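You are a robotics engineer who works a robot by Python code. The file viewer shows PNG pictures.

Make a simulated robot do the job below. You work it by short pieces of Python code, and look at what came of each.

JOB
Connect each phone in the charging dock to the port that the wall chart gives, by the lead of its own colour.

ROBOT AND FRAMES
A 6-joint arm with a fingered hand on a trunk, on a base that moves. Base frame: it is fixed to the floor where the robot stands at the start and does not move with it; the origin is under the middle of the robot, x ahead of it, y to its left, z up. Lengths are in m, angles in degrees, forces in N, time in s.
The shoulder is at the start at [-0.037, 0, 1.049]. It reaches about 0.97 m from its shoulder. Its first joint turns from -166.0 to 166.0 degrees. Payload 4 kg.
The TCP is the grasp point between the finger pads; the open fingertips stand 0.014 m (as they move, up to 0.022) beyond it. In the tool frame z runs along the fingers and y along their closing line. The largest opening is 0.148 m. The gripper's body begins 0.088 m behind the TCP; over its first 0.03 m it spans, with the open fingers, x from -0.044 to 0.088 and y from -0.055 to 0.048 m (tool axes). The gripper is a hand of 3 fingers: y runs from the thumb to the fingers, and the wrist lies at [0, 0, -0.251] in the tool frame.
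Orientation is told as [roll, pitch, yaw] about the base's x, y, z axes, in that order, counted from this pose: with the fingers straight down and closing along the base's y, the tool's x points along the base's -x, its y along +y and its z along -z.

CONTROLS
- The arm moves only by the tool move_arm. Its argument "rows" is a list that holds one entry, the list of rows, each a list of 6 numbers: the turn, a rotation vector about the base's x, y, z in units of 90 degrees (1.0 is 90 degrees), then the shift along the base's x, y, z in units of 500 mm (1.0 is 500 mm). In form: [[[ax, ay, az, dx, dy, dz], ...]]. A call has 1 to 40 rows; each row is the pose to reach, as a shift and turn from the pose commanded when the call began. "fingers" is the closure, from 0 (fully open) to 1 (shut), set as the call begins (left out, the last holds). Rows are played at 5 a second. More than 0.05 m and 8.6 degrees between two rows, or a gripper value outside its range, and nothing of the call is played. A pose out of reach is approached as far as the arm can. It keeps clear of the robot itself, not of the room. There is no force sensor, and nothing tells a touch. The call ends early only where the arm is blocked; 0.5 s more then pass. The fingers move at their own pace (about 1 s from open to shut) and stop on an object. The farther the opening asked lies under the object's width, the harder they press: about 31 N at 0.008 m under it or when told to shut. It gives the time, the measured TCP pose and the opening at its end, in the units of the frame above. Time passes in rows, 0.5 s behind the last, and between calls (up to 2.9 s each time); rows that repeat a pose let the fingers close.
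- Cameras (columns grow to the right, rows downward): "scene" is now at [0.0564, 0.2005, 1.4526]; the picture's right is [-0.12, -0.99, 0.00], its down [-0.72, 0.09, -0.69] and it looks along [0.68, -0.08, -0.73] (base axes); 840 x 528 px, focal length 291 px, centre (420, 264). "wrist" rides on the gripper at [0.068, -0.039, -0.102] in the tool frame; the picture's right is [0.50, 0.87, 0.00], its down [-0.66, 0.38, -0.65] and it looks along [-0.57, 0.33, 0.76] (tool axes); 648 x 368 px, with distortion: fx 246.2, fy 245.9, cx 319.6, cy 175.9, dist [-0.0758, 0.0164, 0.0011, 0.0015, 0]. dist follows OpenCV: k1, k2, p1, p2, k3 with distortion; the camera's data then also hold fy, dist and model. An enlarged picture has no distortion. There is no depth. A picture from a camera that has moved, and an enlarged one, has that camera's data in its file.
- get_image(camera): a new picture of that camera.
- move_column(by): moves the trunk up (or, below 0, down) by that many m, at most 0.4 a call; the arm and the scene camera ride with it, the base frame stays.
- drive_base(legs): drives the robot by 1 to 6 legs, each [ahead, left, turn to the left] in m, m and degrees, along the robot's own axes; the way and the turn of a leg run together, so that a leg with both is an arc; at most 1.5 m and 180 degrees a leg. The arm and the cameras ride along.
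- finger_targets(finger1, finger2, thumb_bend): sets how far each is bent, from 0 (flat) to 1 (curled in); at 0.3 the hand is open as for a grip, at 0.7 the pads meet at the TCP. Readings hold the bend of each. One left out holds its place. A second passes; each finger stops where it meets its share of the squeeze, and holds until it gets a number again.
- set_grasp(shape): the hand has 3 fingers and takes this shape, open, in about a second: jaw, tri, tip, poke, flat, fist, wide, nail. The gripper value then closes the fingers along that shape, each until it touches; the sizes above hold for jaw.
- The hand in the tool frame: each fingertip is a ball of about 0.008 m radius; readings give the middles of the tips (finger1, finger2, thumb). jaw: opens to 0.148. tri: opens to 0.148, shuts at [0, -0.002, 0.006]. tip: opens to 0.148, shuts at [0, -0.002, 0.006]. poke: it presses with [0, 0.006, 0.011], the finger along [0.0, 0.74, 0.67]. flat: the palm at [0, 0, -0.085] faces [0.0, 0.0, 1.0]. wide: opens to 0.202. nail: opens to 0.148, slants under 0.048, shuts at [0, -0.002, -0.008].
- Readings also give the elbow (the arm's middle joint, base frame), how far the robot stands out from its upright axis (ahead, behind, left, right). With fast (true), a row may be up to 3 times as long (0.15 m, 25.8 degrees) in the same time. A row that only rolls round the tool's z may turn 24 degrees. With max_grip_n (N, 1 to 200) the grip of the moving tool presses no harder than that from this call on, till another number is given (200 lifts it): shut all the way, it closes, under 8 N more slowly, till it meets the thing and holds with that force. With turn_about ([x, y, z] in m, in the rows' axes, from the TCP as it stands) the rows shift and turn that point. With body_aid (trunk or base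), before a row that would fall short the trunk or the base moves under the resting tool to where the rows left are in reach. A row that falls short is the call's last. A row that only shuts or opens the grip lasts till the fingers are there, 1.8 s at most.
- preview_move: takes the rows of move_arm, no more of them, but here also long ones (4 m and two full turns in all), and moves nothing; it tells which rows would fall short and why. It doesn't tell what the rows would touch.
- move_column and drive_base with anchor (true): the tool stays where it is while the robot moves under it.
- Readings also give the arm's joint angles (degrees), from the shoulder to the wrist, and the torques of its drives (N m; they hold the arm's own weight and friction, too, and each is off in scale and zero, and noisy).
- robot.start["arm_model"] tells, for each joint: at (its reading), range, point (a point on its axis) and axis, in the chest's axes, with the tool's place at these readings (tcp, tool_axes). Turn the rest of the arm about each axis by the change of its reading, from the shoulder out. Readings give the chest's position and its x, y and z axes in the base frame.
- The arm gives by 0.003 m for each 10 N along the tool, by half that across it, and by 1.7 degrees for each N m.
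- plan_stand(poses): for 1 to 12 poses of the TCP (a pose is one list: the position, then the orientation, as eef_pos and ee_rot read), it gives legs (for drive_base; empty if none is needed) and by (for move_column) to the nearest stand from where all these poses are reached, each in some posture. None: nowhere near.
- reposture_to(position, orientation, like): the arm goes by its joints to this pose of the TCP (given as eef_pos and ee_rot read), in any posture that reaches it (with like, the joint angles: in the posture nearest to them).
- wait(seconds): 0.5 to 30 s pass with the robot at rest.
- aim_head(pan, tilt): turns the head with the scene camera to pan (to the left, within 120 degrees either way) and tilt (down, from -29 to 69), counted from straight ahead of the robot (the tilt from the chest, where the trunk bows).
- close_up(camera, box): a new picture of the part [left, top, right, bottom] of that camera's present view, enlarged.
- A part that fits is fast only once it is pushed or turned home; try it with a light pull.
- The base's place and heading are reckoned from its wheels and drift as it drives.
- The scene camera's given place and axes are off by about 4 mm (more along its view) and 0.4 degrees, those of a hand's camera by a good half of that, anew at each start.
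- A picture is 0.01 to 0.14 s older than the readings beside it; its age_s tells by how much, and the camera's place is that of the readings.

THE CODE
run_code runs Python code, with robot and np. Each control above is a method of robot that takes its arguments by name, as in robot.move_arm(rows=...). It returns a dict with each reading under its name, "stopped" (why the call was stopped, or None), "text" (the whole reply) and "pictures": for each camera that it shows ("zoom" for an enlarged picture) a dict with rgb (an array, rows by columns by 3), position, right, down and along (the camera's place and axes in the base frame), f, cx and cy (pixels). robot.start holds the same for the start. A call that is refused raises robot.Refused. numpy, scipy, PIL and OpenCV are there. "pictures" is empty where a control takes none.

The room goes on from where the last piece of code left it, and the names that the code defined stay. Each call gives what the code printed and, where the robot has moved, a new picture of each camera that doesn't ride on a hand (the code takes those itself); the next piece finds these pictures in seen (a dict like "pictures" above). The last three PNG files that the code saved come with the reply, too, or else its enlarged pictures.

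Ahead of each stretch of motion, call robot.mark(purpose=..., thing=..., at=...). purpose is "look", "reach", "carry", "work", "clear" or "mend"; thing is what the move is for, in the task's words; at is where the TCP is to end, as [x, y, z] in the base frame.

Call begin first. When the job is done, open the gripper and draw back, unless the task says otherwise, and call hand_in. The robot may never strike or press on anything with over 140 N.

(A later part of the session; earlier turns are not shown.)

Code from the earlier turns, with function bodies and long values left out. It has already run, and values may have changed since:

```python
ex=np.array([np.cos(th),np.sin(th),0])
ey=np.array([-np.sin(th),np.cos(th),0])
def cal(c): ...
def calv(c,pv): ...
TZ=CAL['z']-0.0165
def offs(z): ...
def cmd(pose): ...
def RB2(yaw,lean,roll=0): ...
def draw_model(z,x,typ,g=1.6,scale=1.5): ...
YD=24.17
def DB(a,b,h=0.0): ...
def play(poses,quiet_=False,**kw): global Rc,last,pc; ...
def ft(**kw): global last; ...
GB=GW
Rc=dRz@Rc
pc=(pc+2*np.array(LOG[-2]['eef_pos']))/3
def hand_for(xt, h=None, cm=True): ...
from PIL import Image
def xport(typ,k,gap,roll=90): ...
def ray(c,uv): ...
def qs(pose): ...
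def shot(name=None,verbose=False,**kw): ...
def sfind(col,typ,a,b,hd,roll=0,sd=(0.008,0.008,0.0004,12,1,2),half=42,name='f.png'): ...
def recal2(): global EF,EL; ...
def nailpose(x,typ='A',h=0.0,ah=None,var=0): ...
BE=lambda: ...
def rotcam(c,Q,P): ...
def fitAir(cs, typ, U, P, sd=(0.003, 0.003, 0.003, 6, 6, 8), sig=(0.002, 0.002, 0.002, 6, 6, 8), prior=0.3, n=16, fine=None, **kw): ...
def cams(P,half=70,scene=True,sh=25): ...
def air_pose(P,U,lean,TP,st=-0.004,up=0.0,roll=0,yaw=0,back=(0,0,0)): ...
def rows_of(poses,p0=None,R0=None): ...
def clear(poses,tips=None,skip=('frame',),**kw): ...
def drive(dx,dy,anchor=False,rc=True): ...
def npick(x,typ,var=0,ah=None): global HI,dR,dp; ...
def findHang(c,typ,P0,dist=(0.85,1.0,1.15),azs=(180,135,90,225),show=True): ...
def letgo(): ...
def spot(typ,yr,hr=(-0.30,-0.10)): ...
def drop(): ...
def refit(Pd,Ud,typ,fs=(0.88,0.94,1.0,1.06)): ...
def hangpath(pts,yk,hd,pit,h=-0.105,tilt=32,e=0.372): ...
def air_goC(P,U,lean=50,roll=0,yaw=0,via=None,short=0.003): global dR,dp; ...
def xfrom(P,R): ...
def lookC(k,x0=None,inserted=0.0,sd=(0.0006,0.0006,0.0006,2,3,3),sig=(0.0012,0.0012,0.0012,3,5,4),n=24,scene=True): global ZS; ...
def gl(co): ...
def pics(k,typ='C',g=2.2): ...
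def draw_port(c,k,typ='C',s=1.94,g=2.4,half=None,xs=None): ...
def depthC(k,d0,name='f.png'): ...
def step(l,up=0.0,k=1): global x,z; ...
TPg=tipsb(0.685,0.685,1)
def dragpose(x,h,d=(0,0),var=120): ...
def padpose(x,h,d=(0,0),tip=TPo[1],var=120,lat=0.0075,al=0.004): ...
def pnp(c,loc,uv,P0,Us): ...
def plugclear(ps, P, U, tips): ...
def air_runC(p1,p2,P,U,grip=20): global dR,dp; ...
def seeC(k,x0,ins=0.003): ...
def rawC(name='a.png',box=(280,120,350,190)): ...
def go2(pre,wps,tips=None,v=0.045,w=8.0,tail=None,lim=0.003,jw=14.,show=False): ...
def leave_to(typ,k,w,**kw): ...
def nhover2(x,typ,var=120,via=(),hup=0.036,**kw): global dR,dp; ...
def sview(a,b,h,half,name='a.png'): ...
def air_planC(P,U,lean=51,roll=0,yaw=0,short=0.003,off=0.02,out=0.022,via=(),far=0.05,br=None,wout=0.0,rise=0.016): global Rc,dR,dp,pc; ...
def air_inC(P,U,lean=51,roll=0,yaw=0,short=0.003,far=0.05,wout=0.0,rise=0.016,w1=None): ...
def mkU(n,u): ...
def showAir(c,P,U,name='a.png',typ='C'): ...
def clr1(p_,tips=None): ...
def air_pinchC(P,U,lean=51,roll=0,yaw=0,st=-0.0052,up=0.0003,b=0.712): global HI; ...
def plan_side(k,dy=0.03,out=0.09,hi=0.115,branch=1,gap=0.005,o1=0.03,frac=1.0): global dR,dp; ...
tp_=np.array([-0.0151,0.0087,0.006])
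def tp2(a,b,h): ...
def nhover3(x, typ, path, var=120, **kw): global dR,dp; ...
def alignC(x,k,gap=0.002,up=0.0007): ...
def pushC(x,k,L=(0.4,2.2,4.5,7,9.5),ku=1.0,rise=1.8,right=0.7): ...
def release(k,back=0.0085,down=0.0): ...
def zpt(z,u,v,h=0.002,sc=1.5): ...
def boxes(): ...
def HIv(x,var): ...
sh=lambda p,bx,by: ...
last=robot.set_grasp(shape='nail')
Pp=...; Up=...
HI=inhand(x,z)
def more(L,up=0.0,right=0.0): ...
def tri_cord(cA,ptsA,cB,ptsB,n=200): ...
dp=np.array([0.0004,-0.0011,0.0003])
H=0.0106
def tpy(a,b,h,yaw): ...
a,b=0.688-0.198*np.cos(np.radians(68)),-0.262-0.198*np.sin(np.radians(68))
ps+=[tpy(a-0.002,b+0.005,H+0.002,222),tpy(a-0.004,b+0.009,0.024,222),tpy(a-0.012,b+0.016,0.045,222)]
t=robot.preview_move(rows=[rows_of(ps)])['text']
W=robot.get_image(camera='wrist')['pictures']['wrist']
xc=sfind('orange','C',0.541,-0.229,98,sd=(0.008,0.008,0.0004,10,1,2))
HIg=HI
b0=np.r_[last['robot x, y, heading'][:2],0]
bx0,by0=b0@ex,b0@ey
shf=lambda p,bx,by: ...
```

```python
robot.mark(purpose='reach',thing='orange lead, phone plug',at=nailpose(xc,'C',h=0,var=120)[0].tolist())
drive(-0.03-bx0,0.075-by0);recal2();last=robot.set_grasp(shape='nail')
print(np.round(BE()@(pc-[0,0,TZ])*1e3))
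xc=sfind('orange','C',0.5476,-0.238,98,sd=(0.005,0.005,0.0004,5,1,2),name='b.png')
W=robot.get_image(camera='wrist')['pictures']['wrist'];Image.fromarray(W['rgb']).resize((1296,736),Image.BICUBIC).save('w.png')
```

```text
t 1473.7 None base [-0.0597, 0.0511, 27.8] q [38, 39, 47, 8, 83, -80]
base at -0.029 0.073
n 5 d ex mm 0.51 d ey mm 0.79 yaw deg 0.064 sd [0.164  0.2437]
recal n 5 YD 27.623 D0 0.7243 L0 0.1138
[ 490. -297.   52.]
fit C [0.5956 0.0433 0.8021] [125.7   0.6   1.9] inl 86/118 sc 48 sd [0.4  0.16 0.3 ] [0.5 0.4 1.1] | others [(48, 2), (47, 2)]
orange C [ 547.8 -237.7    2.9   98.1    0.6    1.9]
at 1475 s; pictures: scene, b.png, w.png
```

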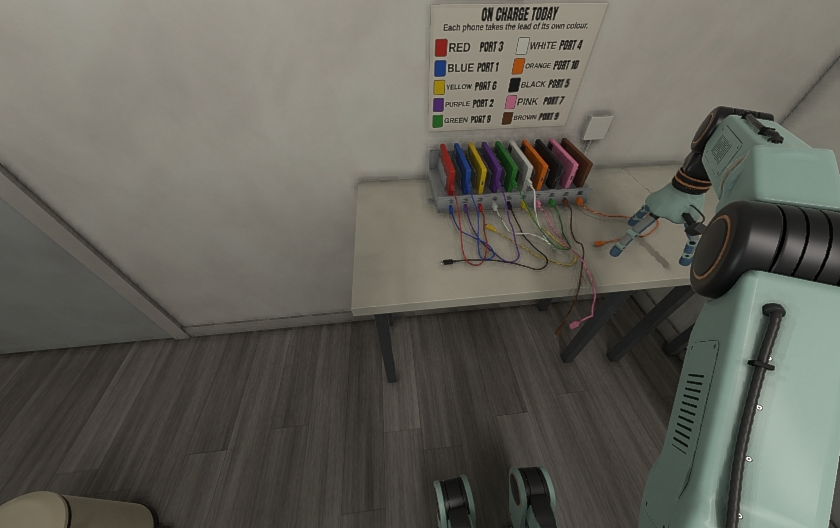

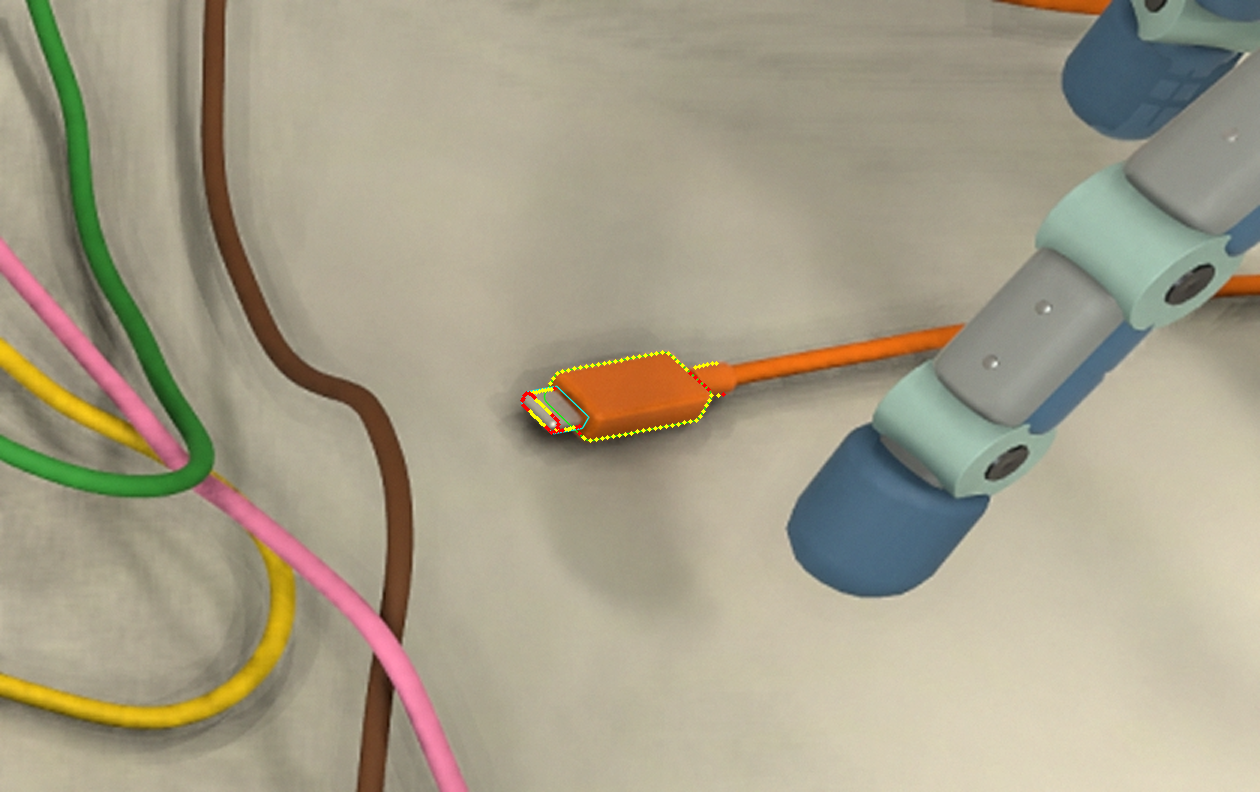

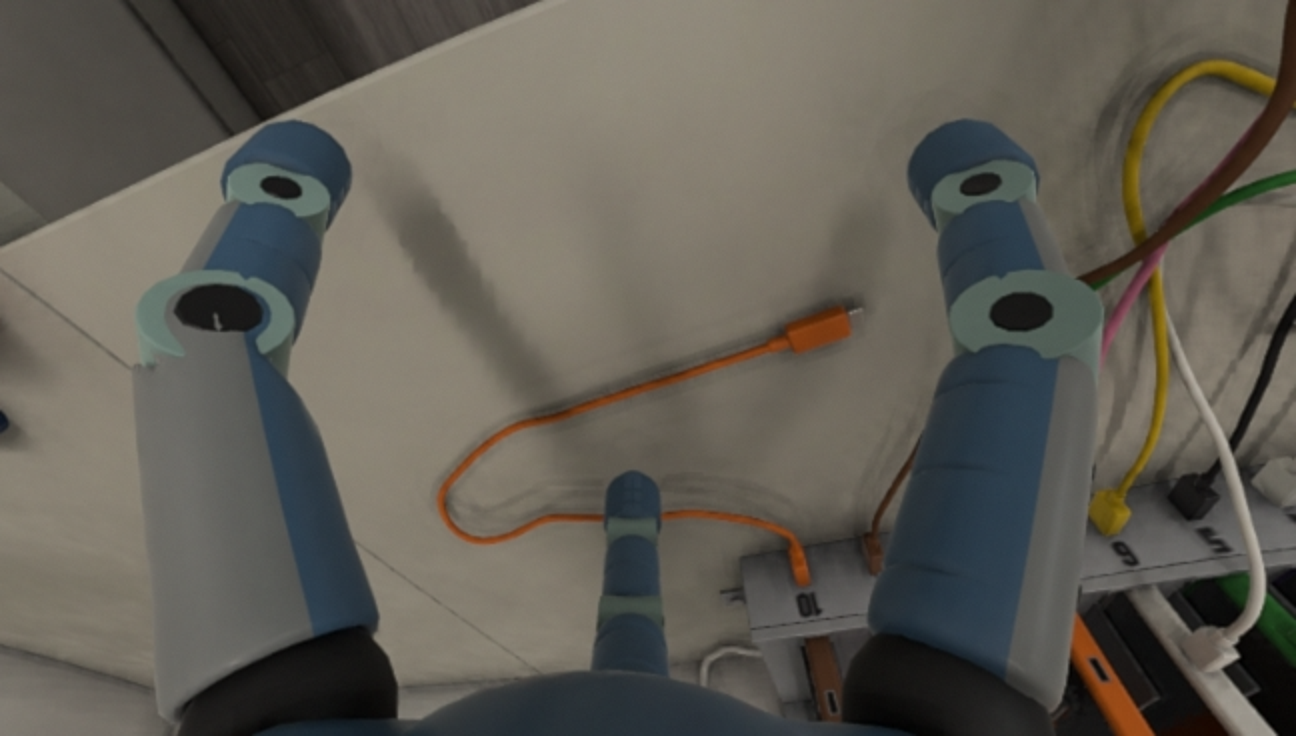

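```python
x,z=nhover3(xc,'C',[(0.497,-0.290,0.052),(0.510,-0.276,0.051),(0.523,-0.261,0.049),(0.535,-0.246,0.045),(0.544,-0.234,0.039)]);print(dp*1e3)
```

```text
t 1477.1 tips [[18.4, 11.3, -8.4], [-17.9, 9.8, -8.6], [-0.1, -27.2, -8.0]] q [30, 42, 45, 7, 82, -68] tq [3.43, -26.69, -7.57, 0.07, -0.01, 0.08] err [0.8 0.8 1.2]
no ports in view
fitJ C [ 546.84 -240.3     3.55] [98.   0.6  0.2] inl ['77/139'] sd [0.09 0.04 0.1 ] [0.3 0.4 0.3]
  plug frame: L [  1.2 -18.6  23.9] R [33.3 -1.6 23.4] heights L,R [27.4 27.3] hand [-114.1   -0.1   -0.1]
  tips (along,left,up) F1,F2,T [[33.3, -1.7, 23.4], [1.2, -18.7, 23.8], [-2.1, 22.3, 23.2]] heights [27.3 27.4 26.8] handB [-141.8   -0.1   -0.1]
plug [ 546.8 -240.3    3.6   98.     0.6    0.2] bend [0.68, 0.68, 0.51]
[ 0.4217 -0.4007  0.5006]
at 1477 s; pictures: scene, w.png, f.png
```

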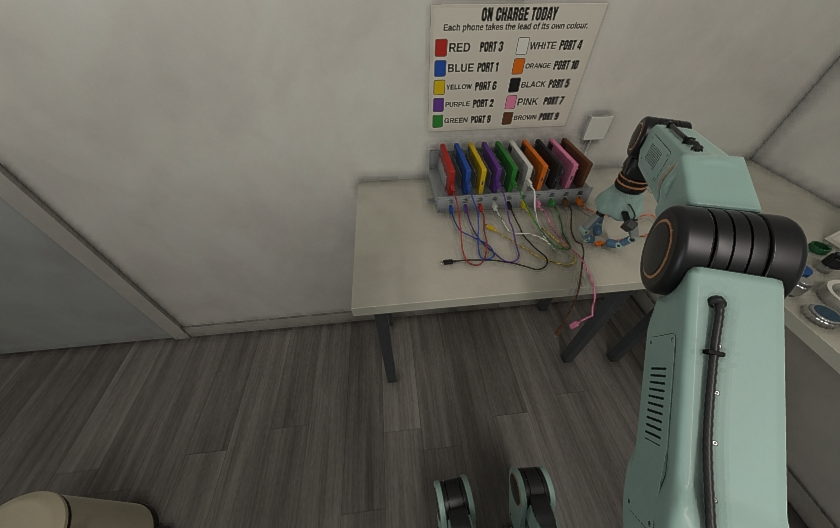

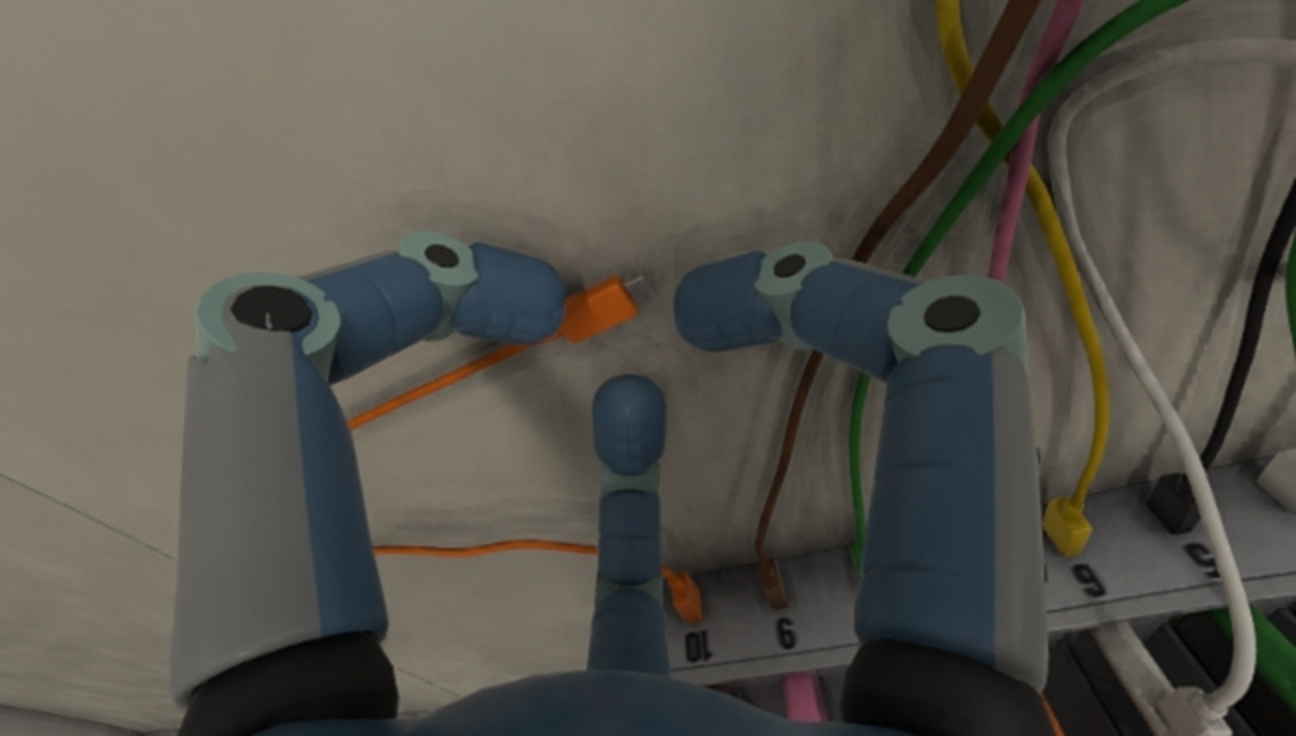

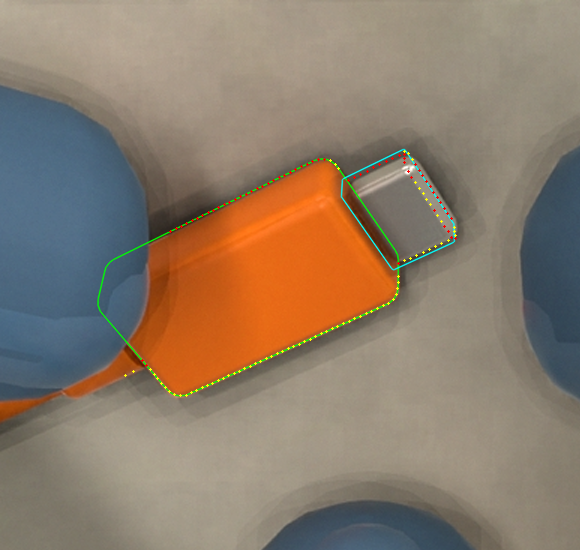

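```python
dp[2]=min(dp[2],-0.0002)
x,z=npick(x,'C',var=120);pit=x[4];print(HI[0]*1e3,pit)
```

```text
t 1478.9 tips [[16.8, 9.9, -7.8], [-17.3, 10.4, -8.3], [-0.2, -19.8, -7.9]] q [30, 42, 47, 7, 79, -68] tq [3.66, -25.91, -7.0, -0.01, 0.07, 0.09] err [-0.4 -0.8  1.1]
t 1479.6 tips [[12.4, 8.0, -7.6], [-13.2, 8.2, -7.0], [-0.3, -14.9, -7.2]] q [30, 42, 47, 7, 79, -68] tq [3.66, -24.53, -6.67, 0.02, 0.15, 0.09] err [ 0.2 -0.3  1.4]
t 1480.6 tips [[11.4, 7.5, -9.1], [-12.9, 8.1, -8.6], [0.3, -15.2, -9.0]] q [30, 42, 44, 7, 82, -68] tq [3.23, -25.76, -7.83, 0.07, 0.09, 0.16] err [ 0.2 -0.6 -0.8]
no ports in view
fitJ C [ 548.83 -241.32   22.13] [96.6 -5.9 -0.6] inl ['56/57'] sd [0.38 0.04 0.43] [0.6 1.  1.4]
  plug frame: L [  2.7 -12.3   6.7] R [23.   0.8  9.4] heights L,R [28.7 29.1] hand [-114.5    0.1    0.1]
  tips (along,left,up) F1,F2,T [[23.0, 0.9, 9.4], [2.7, -12.2, 6.8], [1.8, 14.5, 7.2]] heights [29.1 28.7 29.1] handB [-142.1    0.1    0.1]
plug [ 548.8 -241.3   22.1   96.6   -5.9   -0.6] bend [0.72, 0.72, 0.59]
[-9.3982 -4.087  -2.0396] -5.922409035761524
at 1481 s; pictures: scene, w.png, f.png
```

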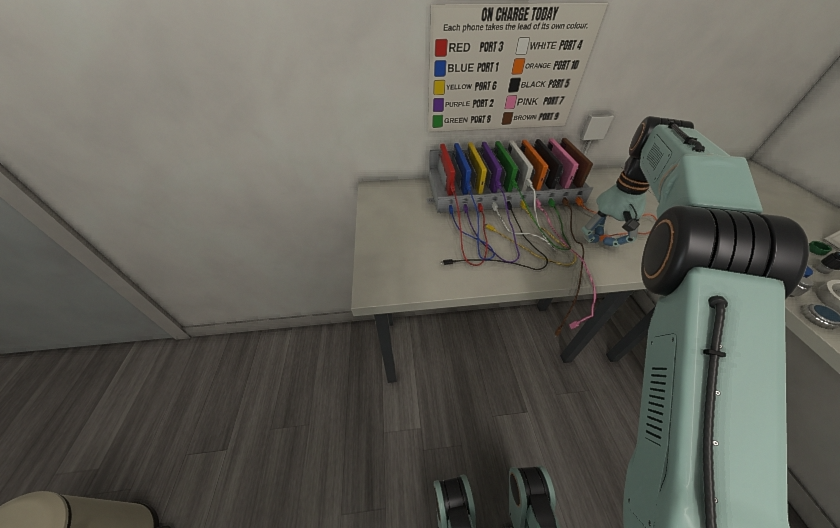

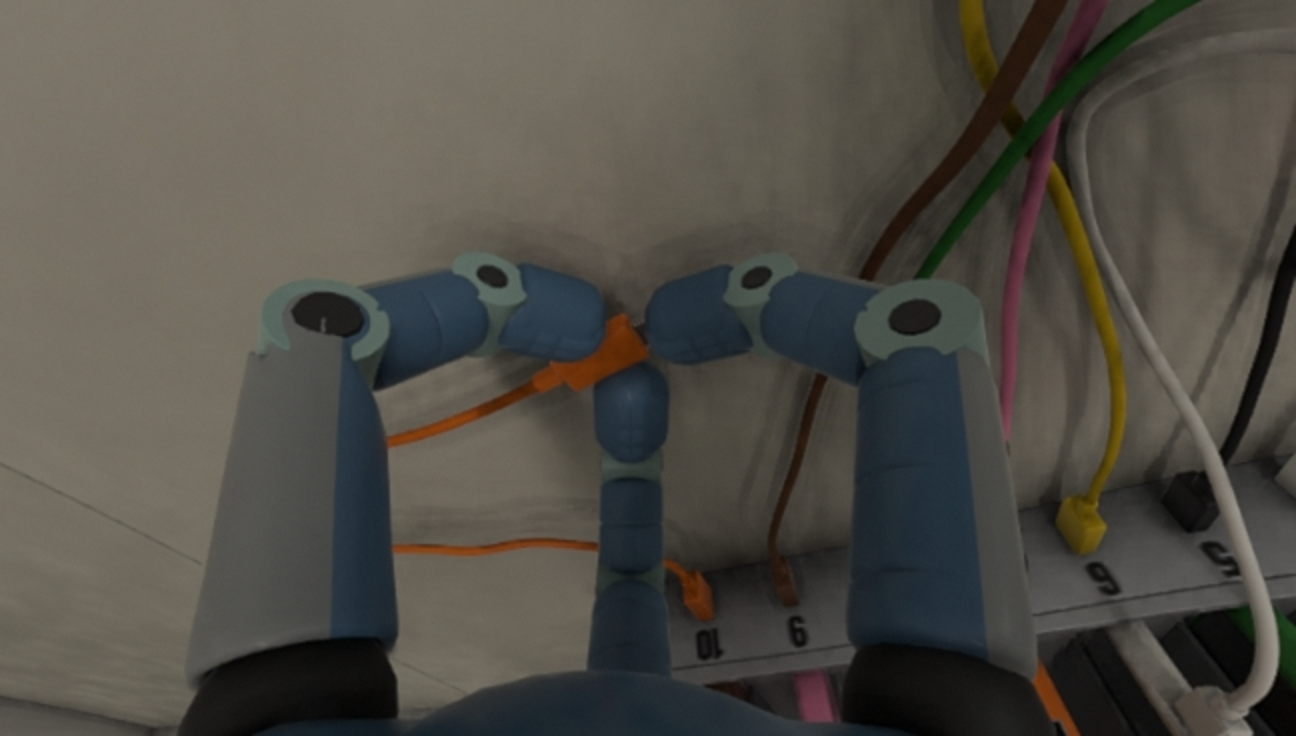

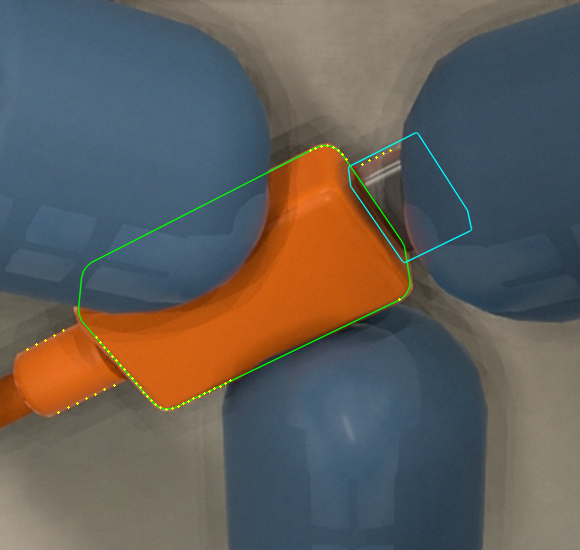

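```python
yk=-0.295
ps=hangpath([(0.485,-0.255,112,0.045,0),(0.41,-0.278,128,0.055,0)],yk,130,pit,h=-0.104,tilt=32,e=0.368)
robot.mark(purpose='carry',thing='orange lead, phone plug (hang it over the edge to grip it by its faces)',at=ps[-1][0].tolist());play(ps)
W=robot.get_image(camera='wrist')['pictures']['wrist'];Image.fromarray(W['rgb']).resize((1296,736),Image.BICUBIC).save('w.png')
z=sview(0.50,-0.28,-0.02,120)
```

```text
rows 15 way [[30, 42, 44, 7, 82, -68], [34, 31, 63, 7, 75, -89], [41, 22, 78, 9, 70, -113], [39, 22, 121, -8, -4, -99]] J2min 16 J3 44 121 |J5|min 1
clearance {'table': (11.7, 'F2p', 12)}
t 1484.0 tips [[11.4, 7.5, -9.1], [-12.1, 7.6, -9.0], [0.3, -15.2, -9.0]] q [39, 22, 121, -6, -4, -101] tq [2.87, -17.62, -4.57, 0.14, -0.41, 0.11] err [ 0.1  1.7 -0.5]
at 1484 s; pictures: scene, w.png, a.png
```

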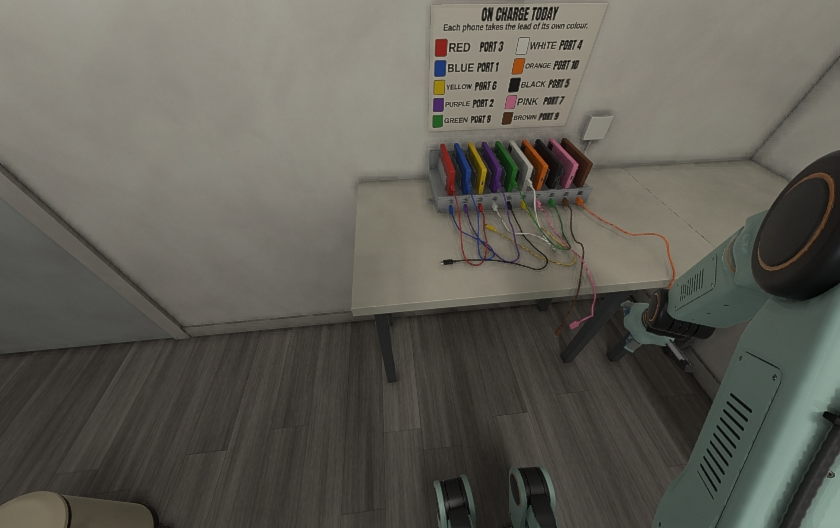

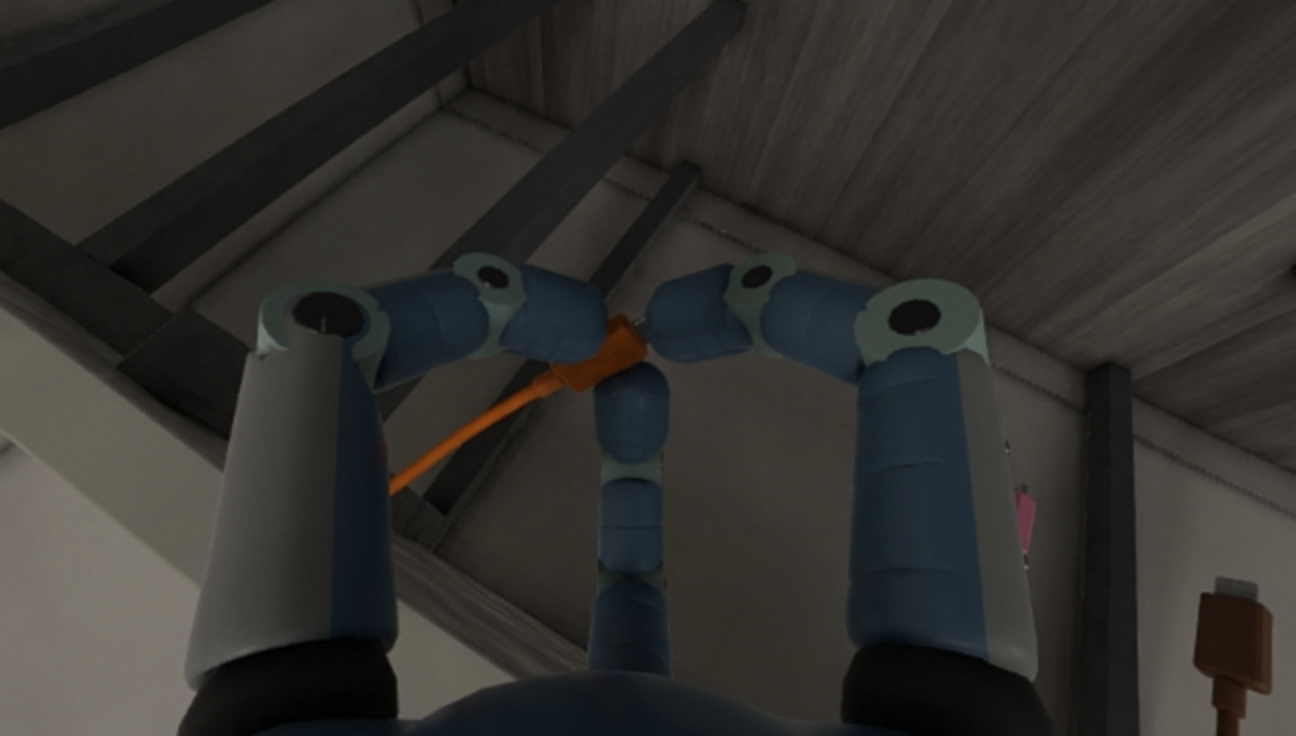

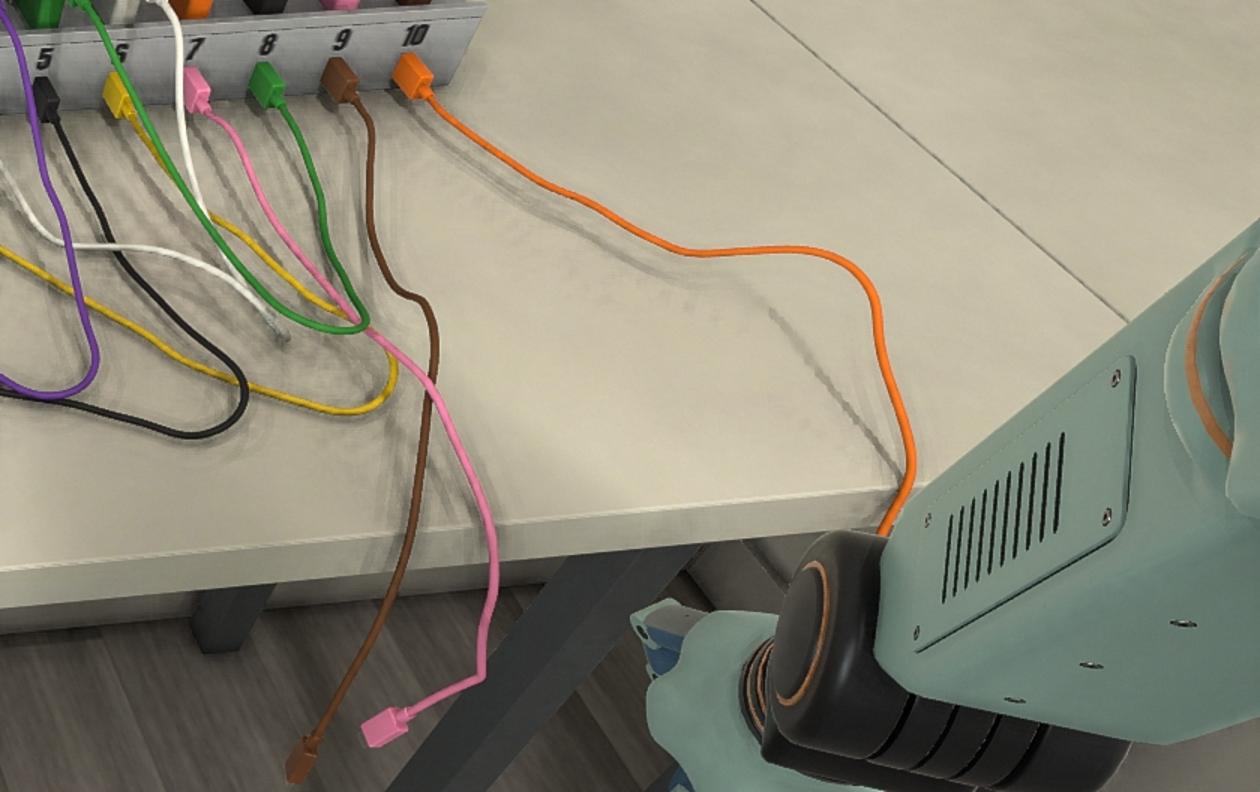

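```python
robot.mark(purpose='clear',thing='orange lead, phone plug (let it hang)',at=pc.tolist())
letgo()
z=sview(0.42,-0.30,-0.05,90)
W=robot.get_image(camera='wrist')['pictures']['wrist'];Image.fromarray(np.clip(W['rgb']*1.6,0,255).astype(np.uint8)).resize((1296,736),Image.BICUBIC).save('w.png')
```

```text
t 1485.5 tips [[27.0, 16.0, -6.4], [-29.1, 17.2, -7.2], [-0.2, -33.5, -6.9]] q [39, 22, 121, -6, -4, -101] tq [3.27, -17.92, -4.82, 0.08, -0.33, 0.08] err [ 0.2  1.7 -0.5]
at 1487 s; pictures: scene, a.png, w.png
```

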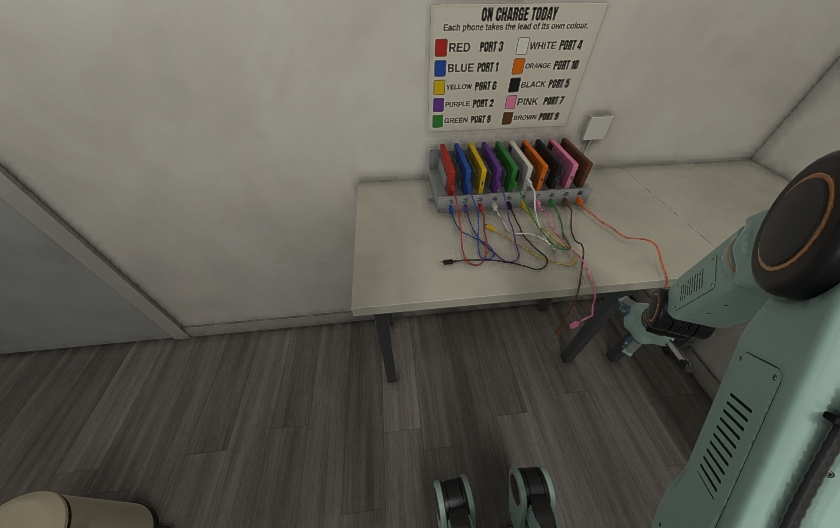

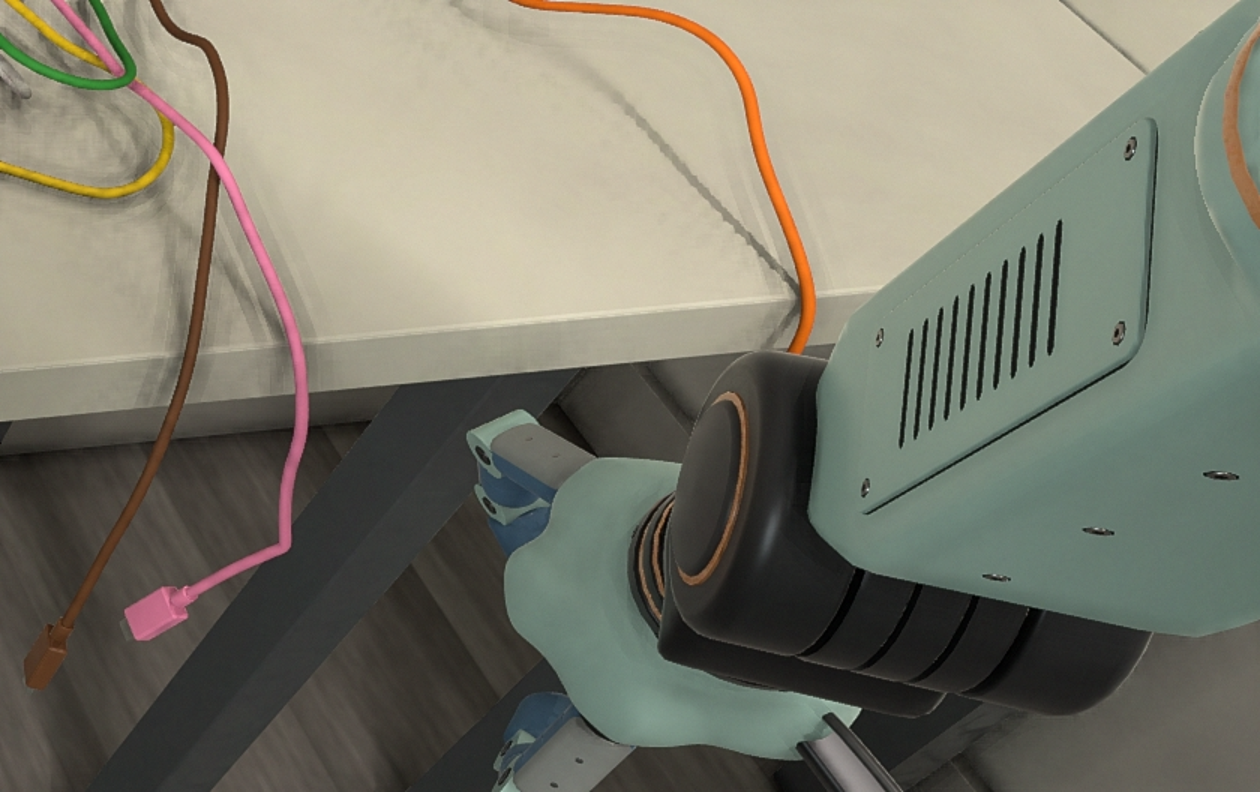

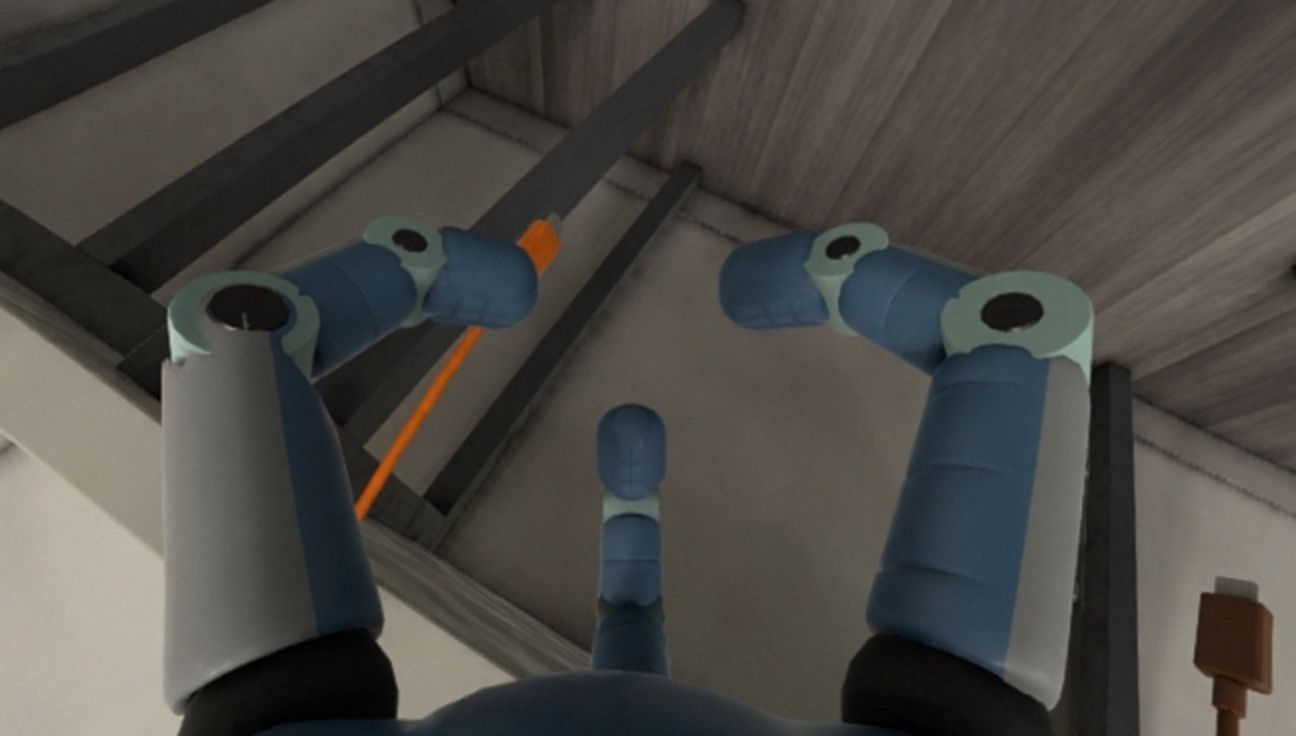

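```python
CUR='brown'
try:
    Wp,pv=shot(verbose=False);Wc=calv(Wp,pv);o1,d1=ray(Wc,(1234/2,638/2));Sc=cal(robot.get_image(camera='scene')['pictures']['scene']);zz=sview(0.42,-0.30,-0.05,90);o2,d2=ray(zz,(47/1.5,657/1.5))
    t=np.linalg.lstsq(np.c_[d1,-d2],o2-o1,rcond=None)[0];Pb=(o1+d1*t[0]+o2+d2*t[1])/2;print('brown',np.round(BE()@(Pb-[0,0,TZ])*1e3),np.linalg.norm(o1+d1*t[0]-o2-d2*t[1]))
    cs=cams(Pb,half=50,scene=True,sh=25);Pb,Ub=findHang(cs[0],'C',Pb,dist=(1.0,));Pb,Ub=fitAir(cs,'C',Ub,Pb);Image.open('f.png').save('b.png')
except Exception as e: print(e)
finally: CUR='orange'
Pd,Ud=spot('C',(-0.37,-0.29),hr=(-0.16,-0.09))
```

```text
no ports in view
brown [ 387. -105. -129.] 0.000185516617335105
no ports in view
150 206 241 [ 387.5 -105.1 -128.7] nose [-0.14  0.03 -0.99] up [-0.94  0.32  0.15]
148 204 242 [ 387.5 -105.1 -128.7] nose [-0.14  0.03 -0.99] up [-0.93  0.33  0.14]
14 119 243 [ 389.3 -102.6 -129.6] nose [-0.42 -0.33 -0.84] up [-0.44  0.89 -0.12]
-67 64 193 [ 397.8  -91.7 -135.7] nose [-0.17  0.01 -0.99] up [-0.71 -0.69  0.11]
fitJ C [ 387.6  -104.94 -128.59] [-30.9  -1.3  94.3] inl ['187/244', '60/118'] sd [0.02 0.02 0.01] [0.1 0.1 0.3]
  plug frame: L [ -45.6  -68.6 -156.4] R [ -14.3  -23.2 -166.6] heights L,R [-184.1 -138.7] hand [ 96.   11.2 -54.6]
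air [ 387.3 -105.2 -128.7] nose [-0.1   0.08 -0.99] up [-0.91  0.39  0.12] tips [[-14.3, 166.6, -23.2], [-45.6, 156.4, -68.6], [-45.5, 209.1, -43.5]] hand [105.8   3.3 -54.9]
no ports in view
blob 270 121 8.2158 [ 399. -347. -149.]
70 129 194 [ 390.9 -341.6 -137.3] nose [-0.1  -0.03 -0.99] up [-0.92 -0.38  0.1 ]
70 127 193 [ 390.7 -341.4 -137.1] nose [-0.1  -0.03 -0.99] up [ 0.92  0.37 -0.1 ]
69 128 194 [ 390.9 -341.6 -137.3] nose [-0.1  -0.03 -0.99] up [-0.92 -0.38  0.1 ]
69 129 194 [ 390.9 -341.6 -137.3] nose [-0.1  -0.03 -0.99] up [-0.92 -0.38  0.1 ]
at 1487 s; pictures: b.png, w.png, f.png
```

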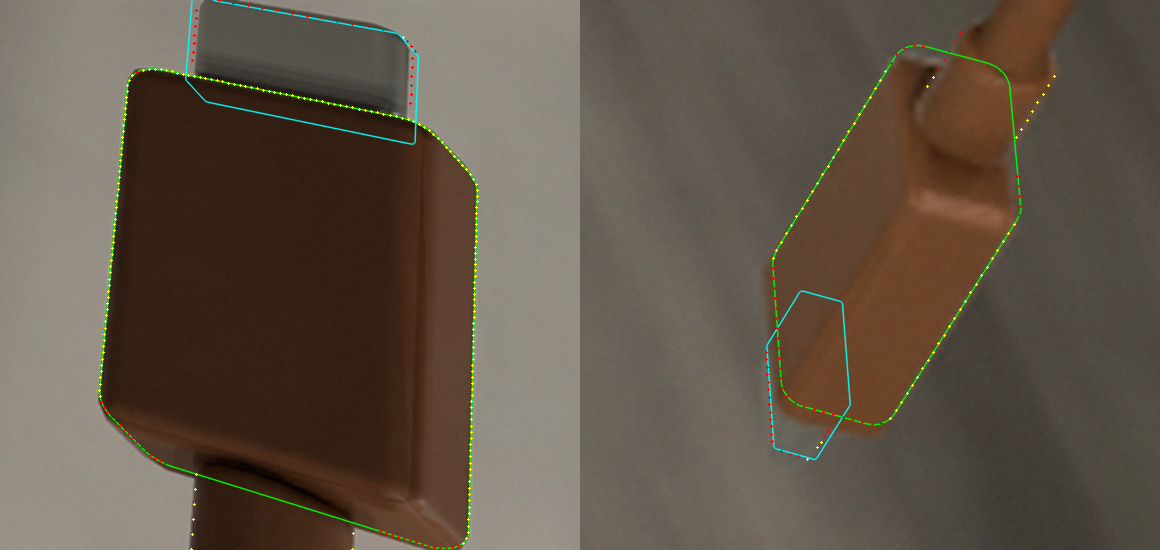

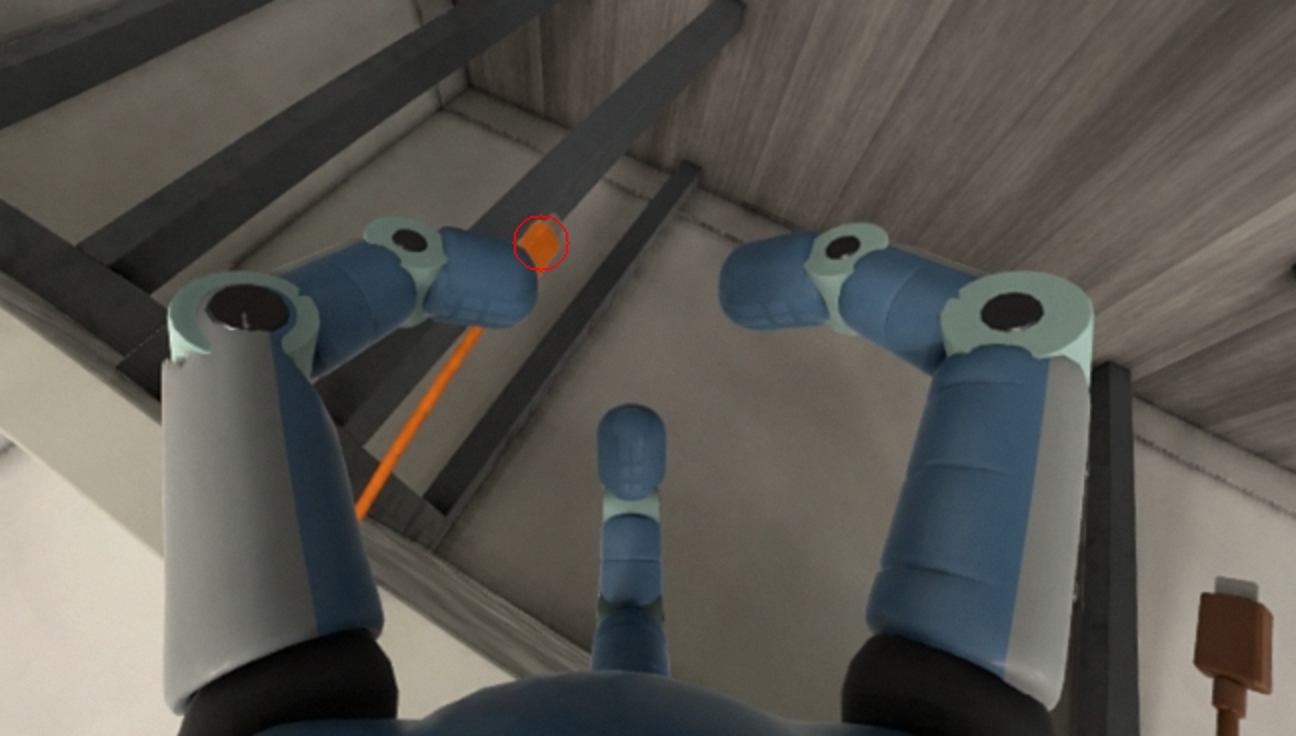

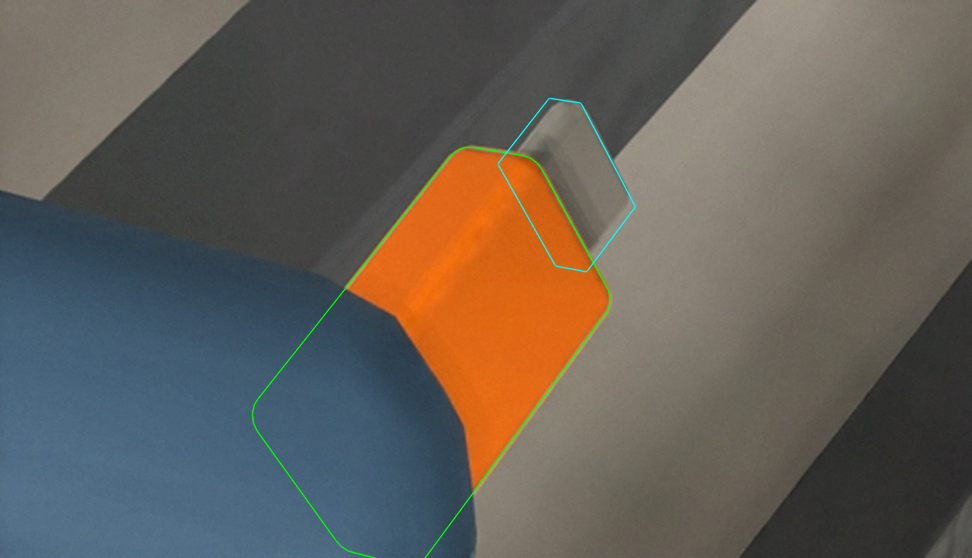

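```python
tn=np.array(last['fingertips']);PL={}
print(np.round(BE()@(pc+Rc@GB-[0,0,TZ])*1e3))
for via in [(0.33,-0.295,-0.115),(0.315,-0.305,-0.112)]:
    try:
        p1,p2=air_planC(Pd,Ud,lean=52,off=0,out=0,br=1,short=0.003,far=0.045,rise=0.010,via=[DB(*via)]);PL[via]=(p1,p2)
        clear(p1,tn,lim=0.05)
    except Exception as e: print(via,e)
```

```text
[ 367. -286. -118.]
rows 12 way [[39, 22, 121, -8, -4, -99], [62, 40, 91, 58, 55, -122]] J2min 21 J3 91 121 |J5|min 0
clearance all > 12 mm
plug clearance [47, 47, 39, 30, 21, 15, 14, 18, 26, 36, 41, 41]
[32, 21, 13, 8, 3] [(20, ''), (20, ''), (20, ''), (20, ''), (20, '')]
clearance {'table': (19.4, 'F2p', 0)}
rows 12 way [[39, 22, 121, -8, -4, -99], [62, 40, 91, 58, 55, -122]] J2min 21 J3 91 121 |J5|min 0
clearance all > 12 mm
plug clearance [48, 46, 37, 31, 28, 27, 27, 29, 33, 40, 42, 41]
[32, 21, 13, 8, 3] [(20, ''), (20, ''), (20, ''), (20, ''), (20, '')]
clearance {'table': (19.6, 'F2p', 0)}
at 1487 s; pictures: scene
```

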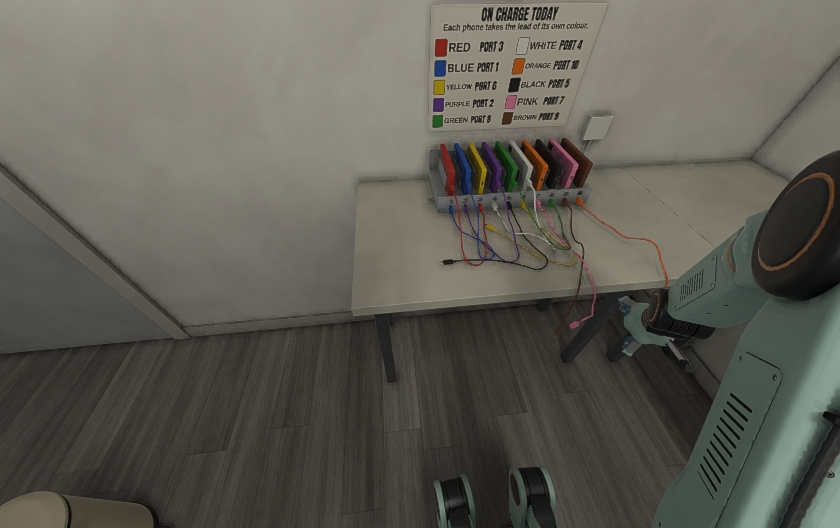

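```python
p1,p2=PL[(0.315,-0.305,-0.112)]
robot.mark(purpose='reach',thing='orange lead, hanging phone plug',at=p2[-1][0].tolist())
play(p1,max_grip_n=20);ft(finger1=0.62,finger2=0.62,thumb_bend=1.0)
Pd,Ud=refit(Pd,Ud,'C',fs=(0.93,1.0,1.07));cs=cams(Pd,scene=True);Pd2,Ud2=fitAir(cs,'C',Ud,Pd,sd=(0.001,0.001,0.001,2,2,3));dp,dR=offs(cs[0]);print(dp*1e3)
```

```text
t 1489.9 tips [[27.0, 16.0, -6.4], [-29.1, 17.2, -7.2], [-0.2, -33.5, -6.9]] q [62, 40, 91, 57, 56, -122] tq [5.46, -22.49, -5.94, 0.68, 0.35, 0.14] err [ 0.5  0.2 -0.1]
t 1491.1 bend [0.67, 0.67, 0.92] tips [[15.4, 9.2, 1.6], [-14.9, 9.3, 0.0], [0.8, 10.3, -22.9]] 
no ports in view
[-47, -52, -66]
fitJ C [ 410.28 -344.35 -146.89] [-29.6   0.1  90. ] inl ['17/19'] sd [0.52 1.38 1.76] [4.9 2.7 5.4]
  plug frame: L [-17.1  66.9   3.8] R [-9.4 63.9 33. ] heights L,R [-80. -83.] hand [10.5 41.4  3.5]
air [ 410.1 -345.2 -147.1] nose [-0.35  0.1  -0.93] up [-0.86 -0.42  0.28] tips [[-9.4, -33.0, 63.9], [-17.1, -3.8, 66.9], [-28.9, -23.5, 82.4]] hand [12.5 41.3  3.5]
no ports in view
fitJ C [ 414.79 -346.73 -143.3 ] [-28.1  -7.3  98.5] inl ['15/36', '22/141'] sd [0.17 0.47 0.13] [1.8 0.5 2.8]
  plug frame: L [-29.7  59.9  -4.1] R [-21.5  62.2  25. ] heights L,R [-80.2 -83.2] hand [12.5 41.3  3.5]
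air [ 405.4 -347.  -150.7] nose [-0.24  0.16 -0.96] up [-0.94 -0.27  0.19] tips [[-21.5, -25.0, 62.2], [-29.7, 4.1, 59.9], [-43.3, -13.4, 76.6]] hand [13.4 46.5 -6.4]
[-0.6534 -0.4408  0.0184]
at 1491 s; pictures: scene, w.png, f.png
```

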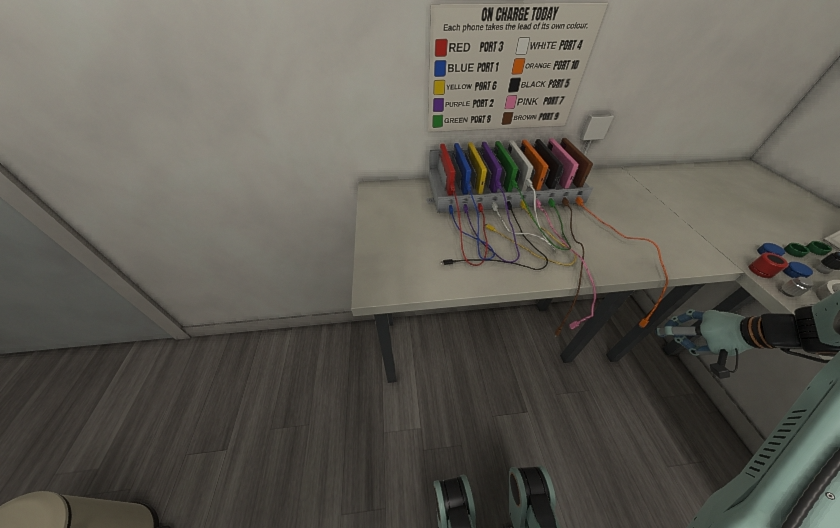

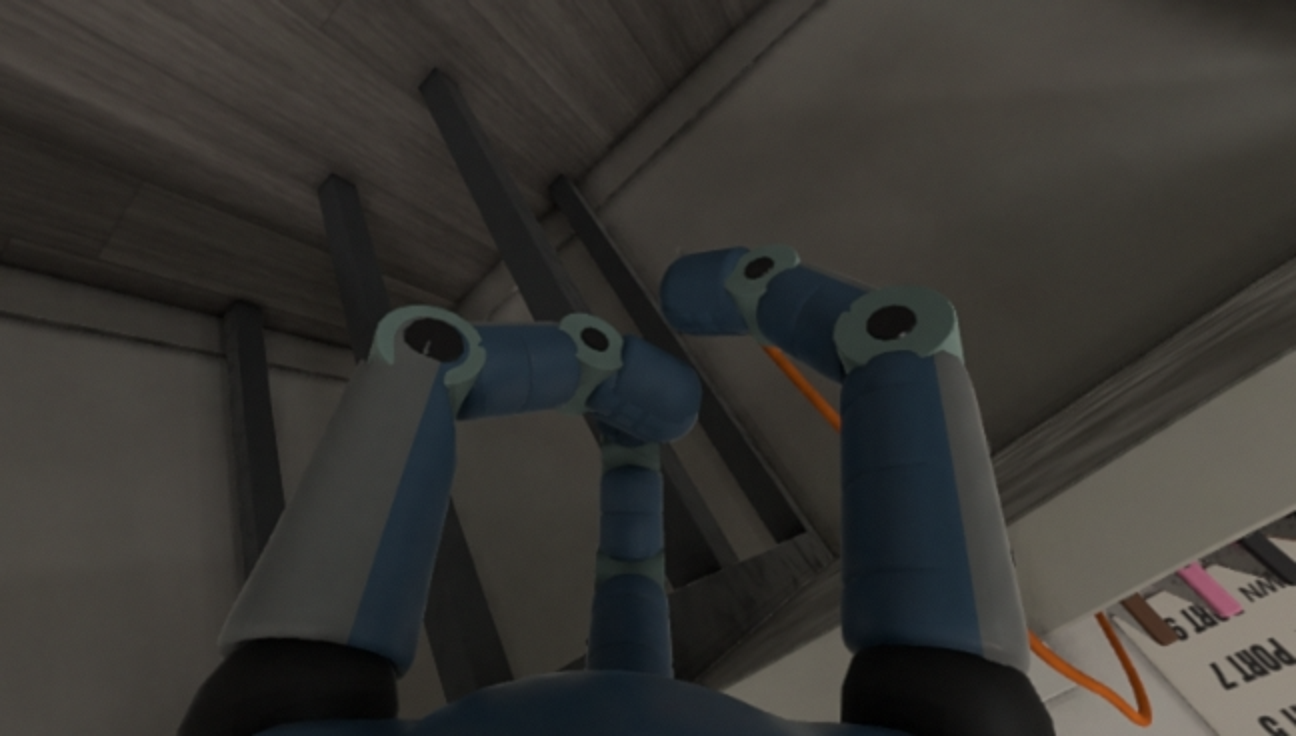

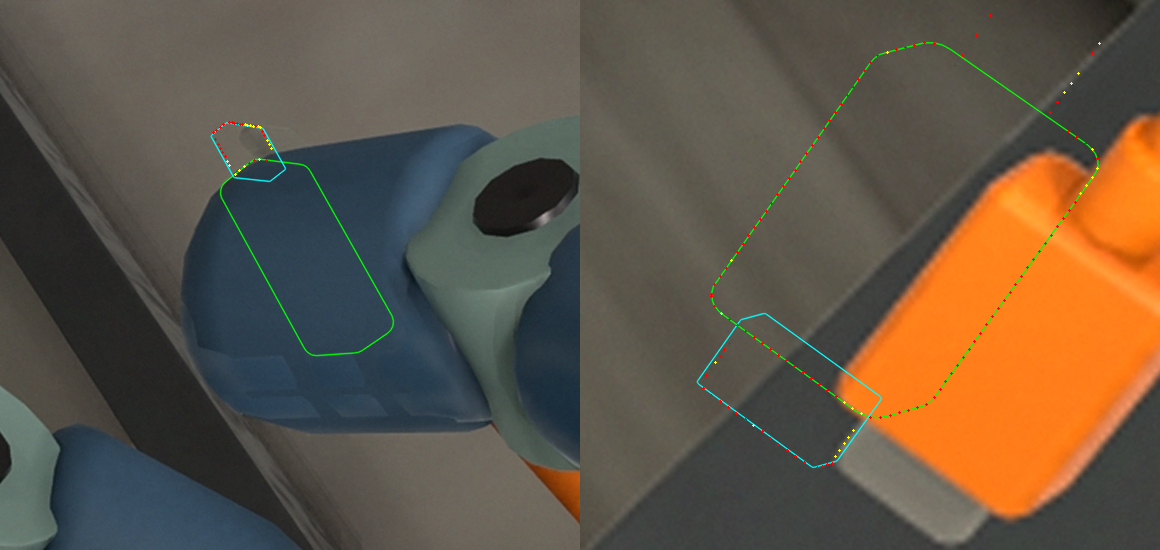

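```python
def Uof(n,u):
    n=BE().T@np.array(n,float);n/=np.linalg.norm(n);u=BE().T@np.array(u,float);u-=n*(u@n);u/=np.linalg.norm(u);return np.c_[n,np.cross(u,n),u]
Pd,Ud=DB(0.3909,-0.3416,-0.1373),Uof((-0.1,-0.03,-0.99),(-0.92,-0.38,0.1))
cs=cams(Pd,scene=True);cq=rotcam(cs[1],Ud.T,Pd);Image.fromarray(draw_model(cq,np.r_[Pd,0,0,90],'C',1.5)).save('f.png')
dp,dR=offs(cs[0]);p2=air_inC(Pd,Ud,52,0,0,0.003,0.045,0,0.010)
```

```text
no ports in view
[32, 22, 14, 8, 3] [(20, ''), (20, ''), (20, ''), (20, ''), (20, '')]
at 1491 s; pictures: w.png, f.png
```

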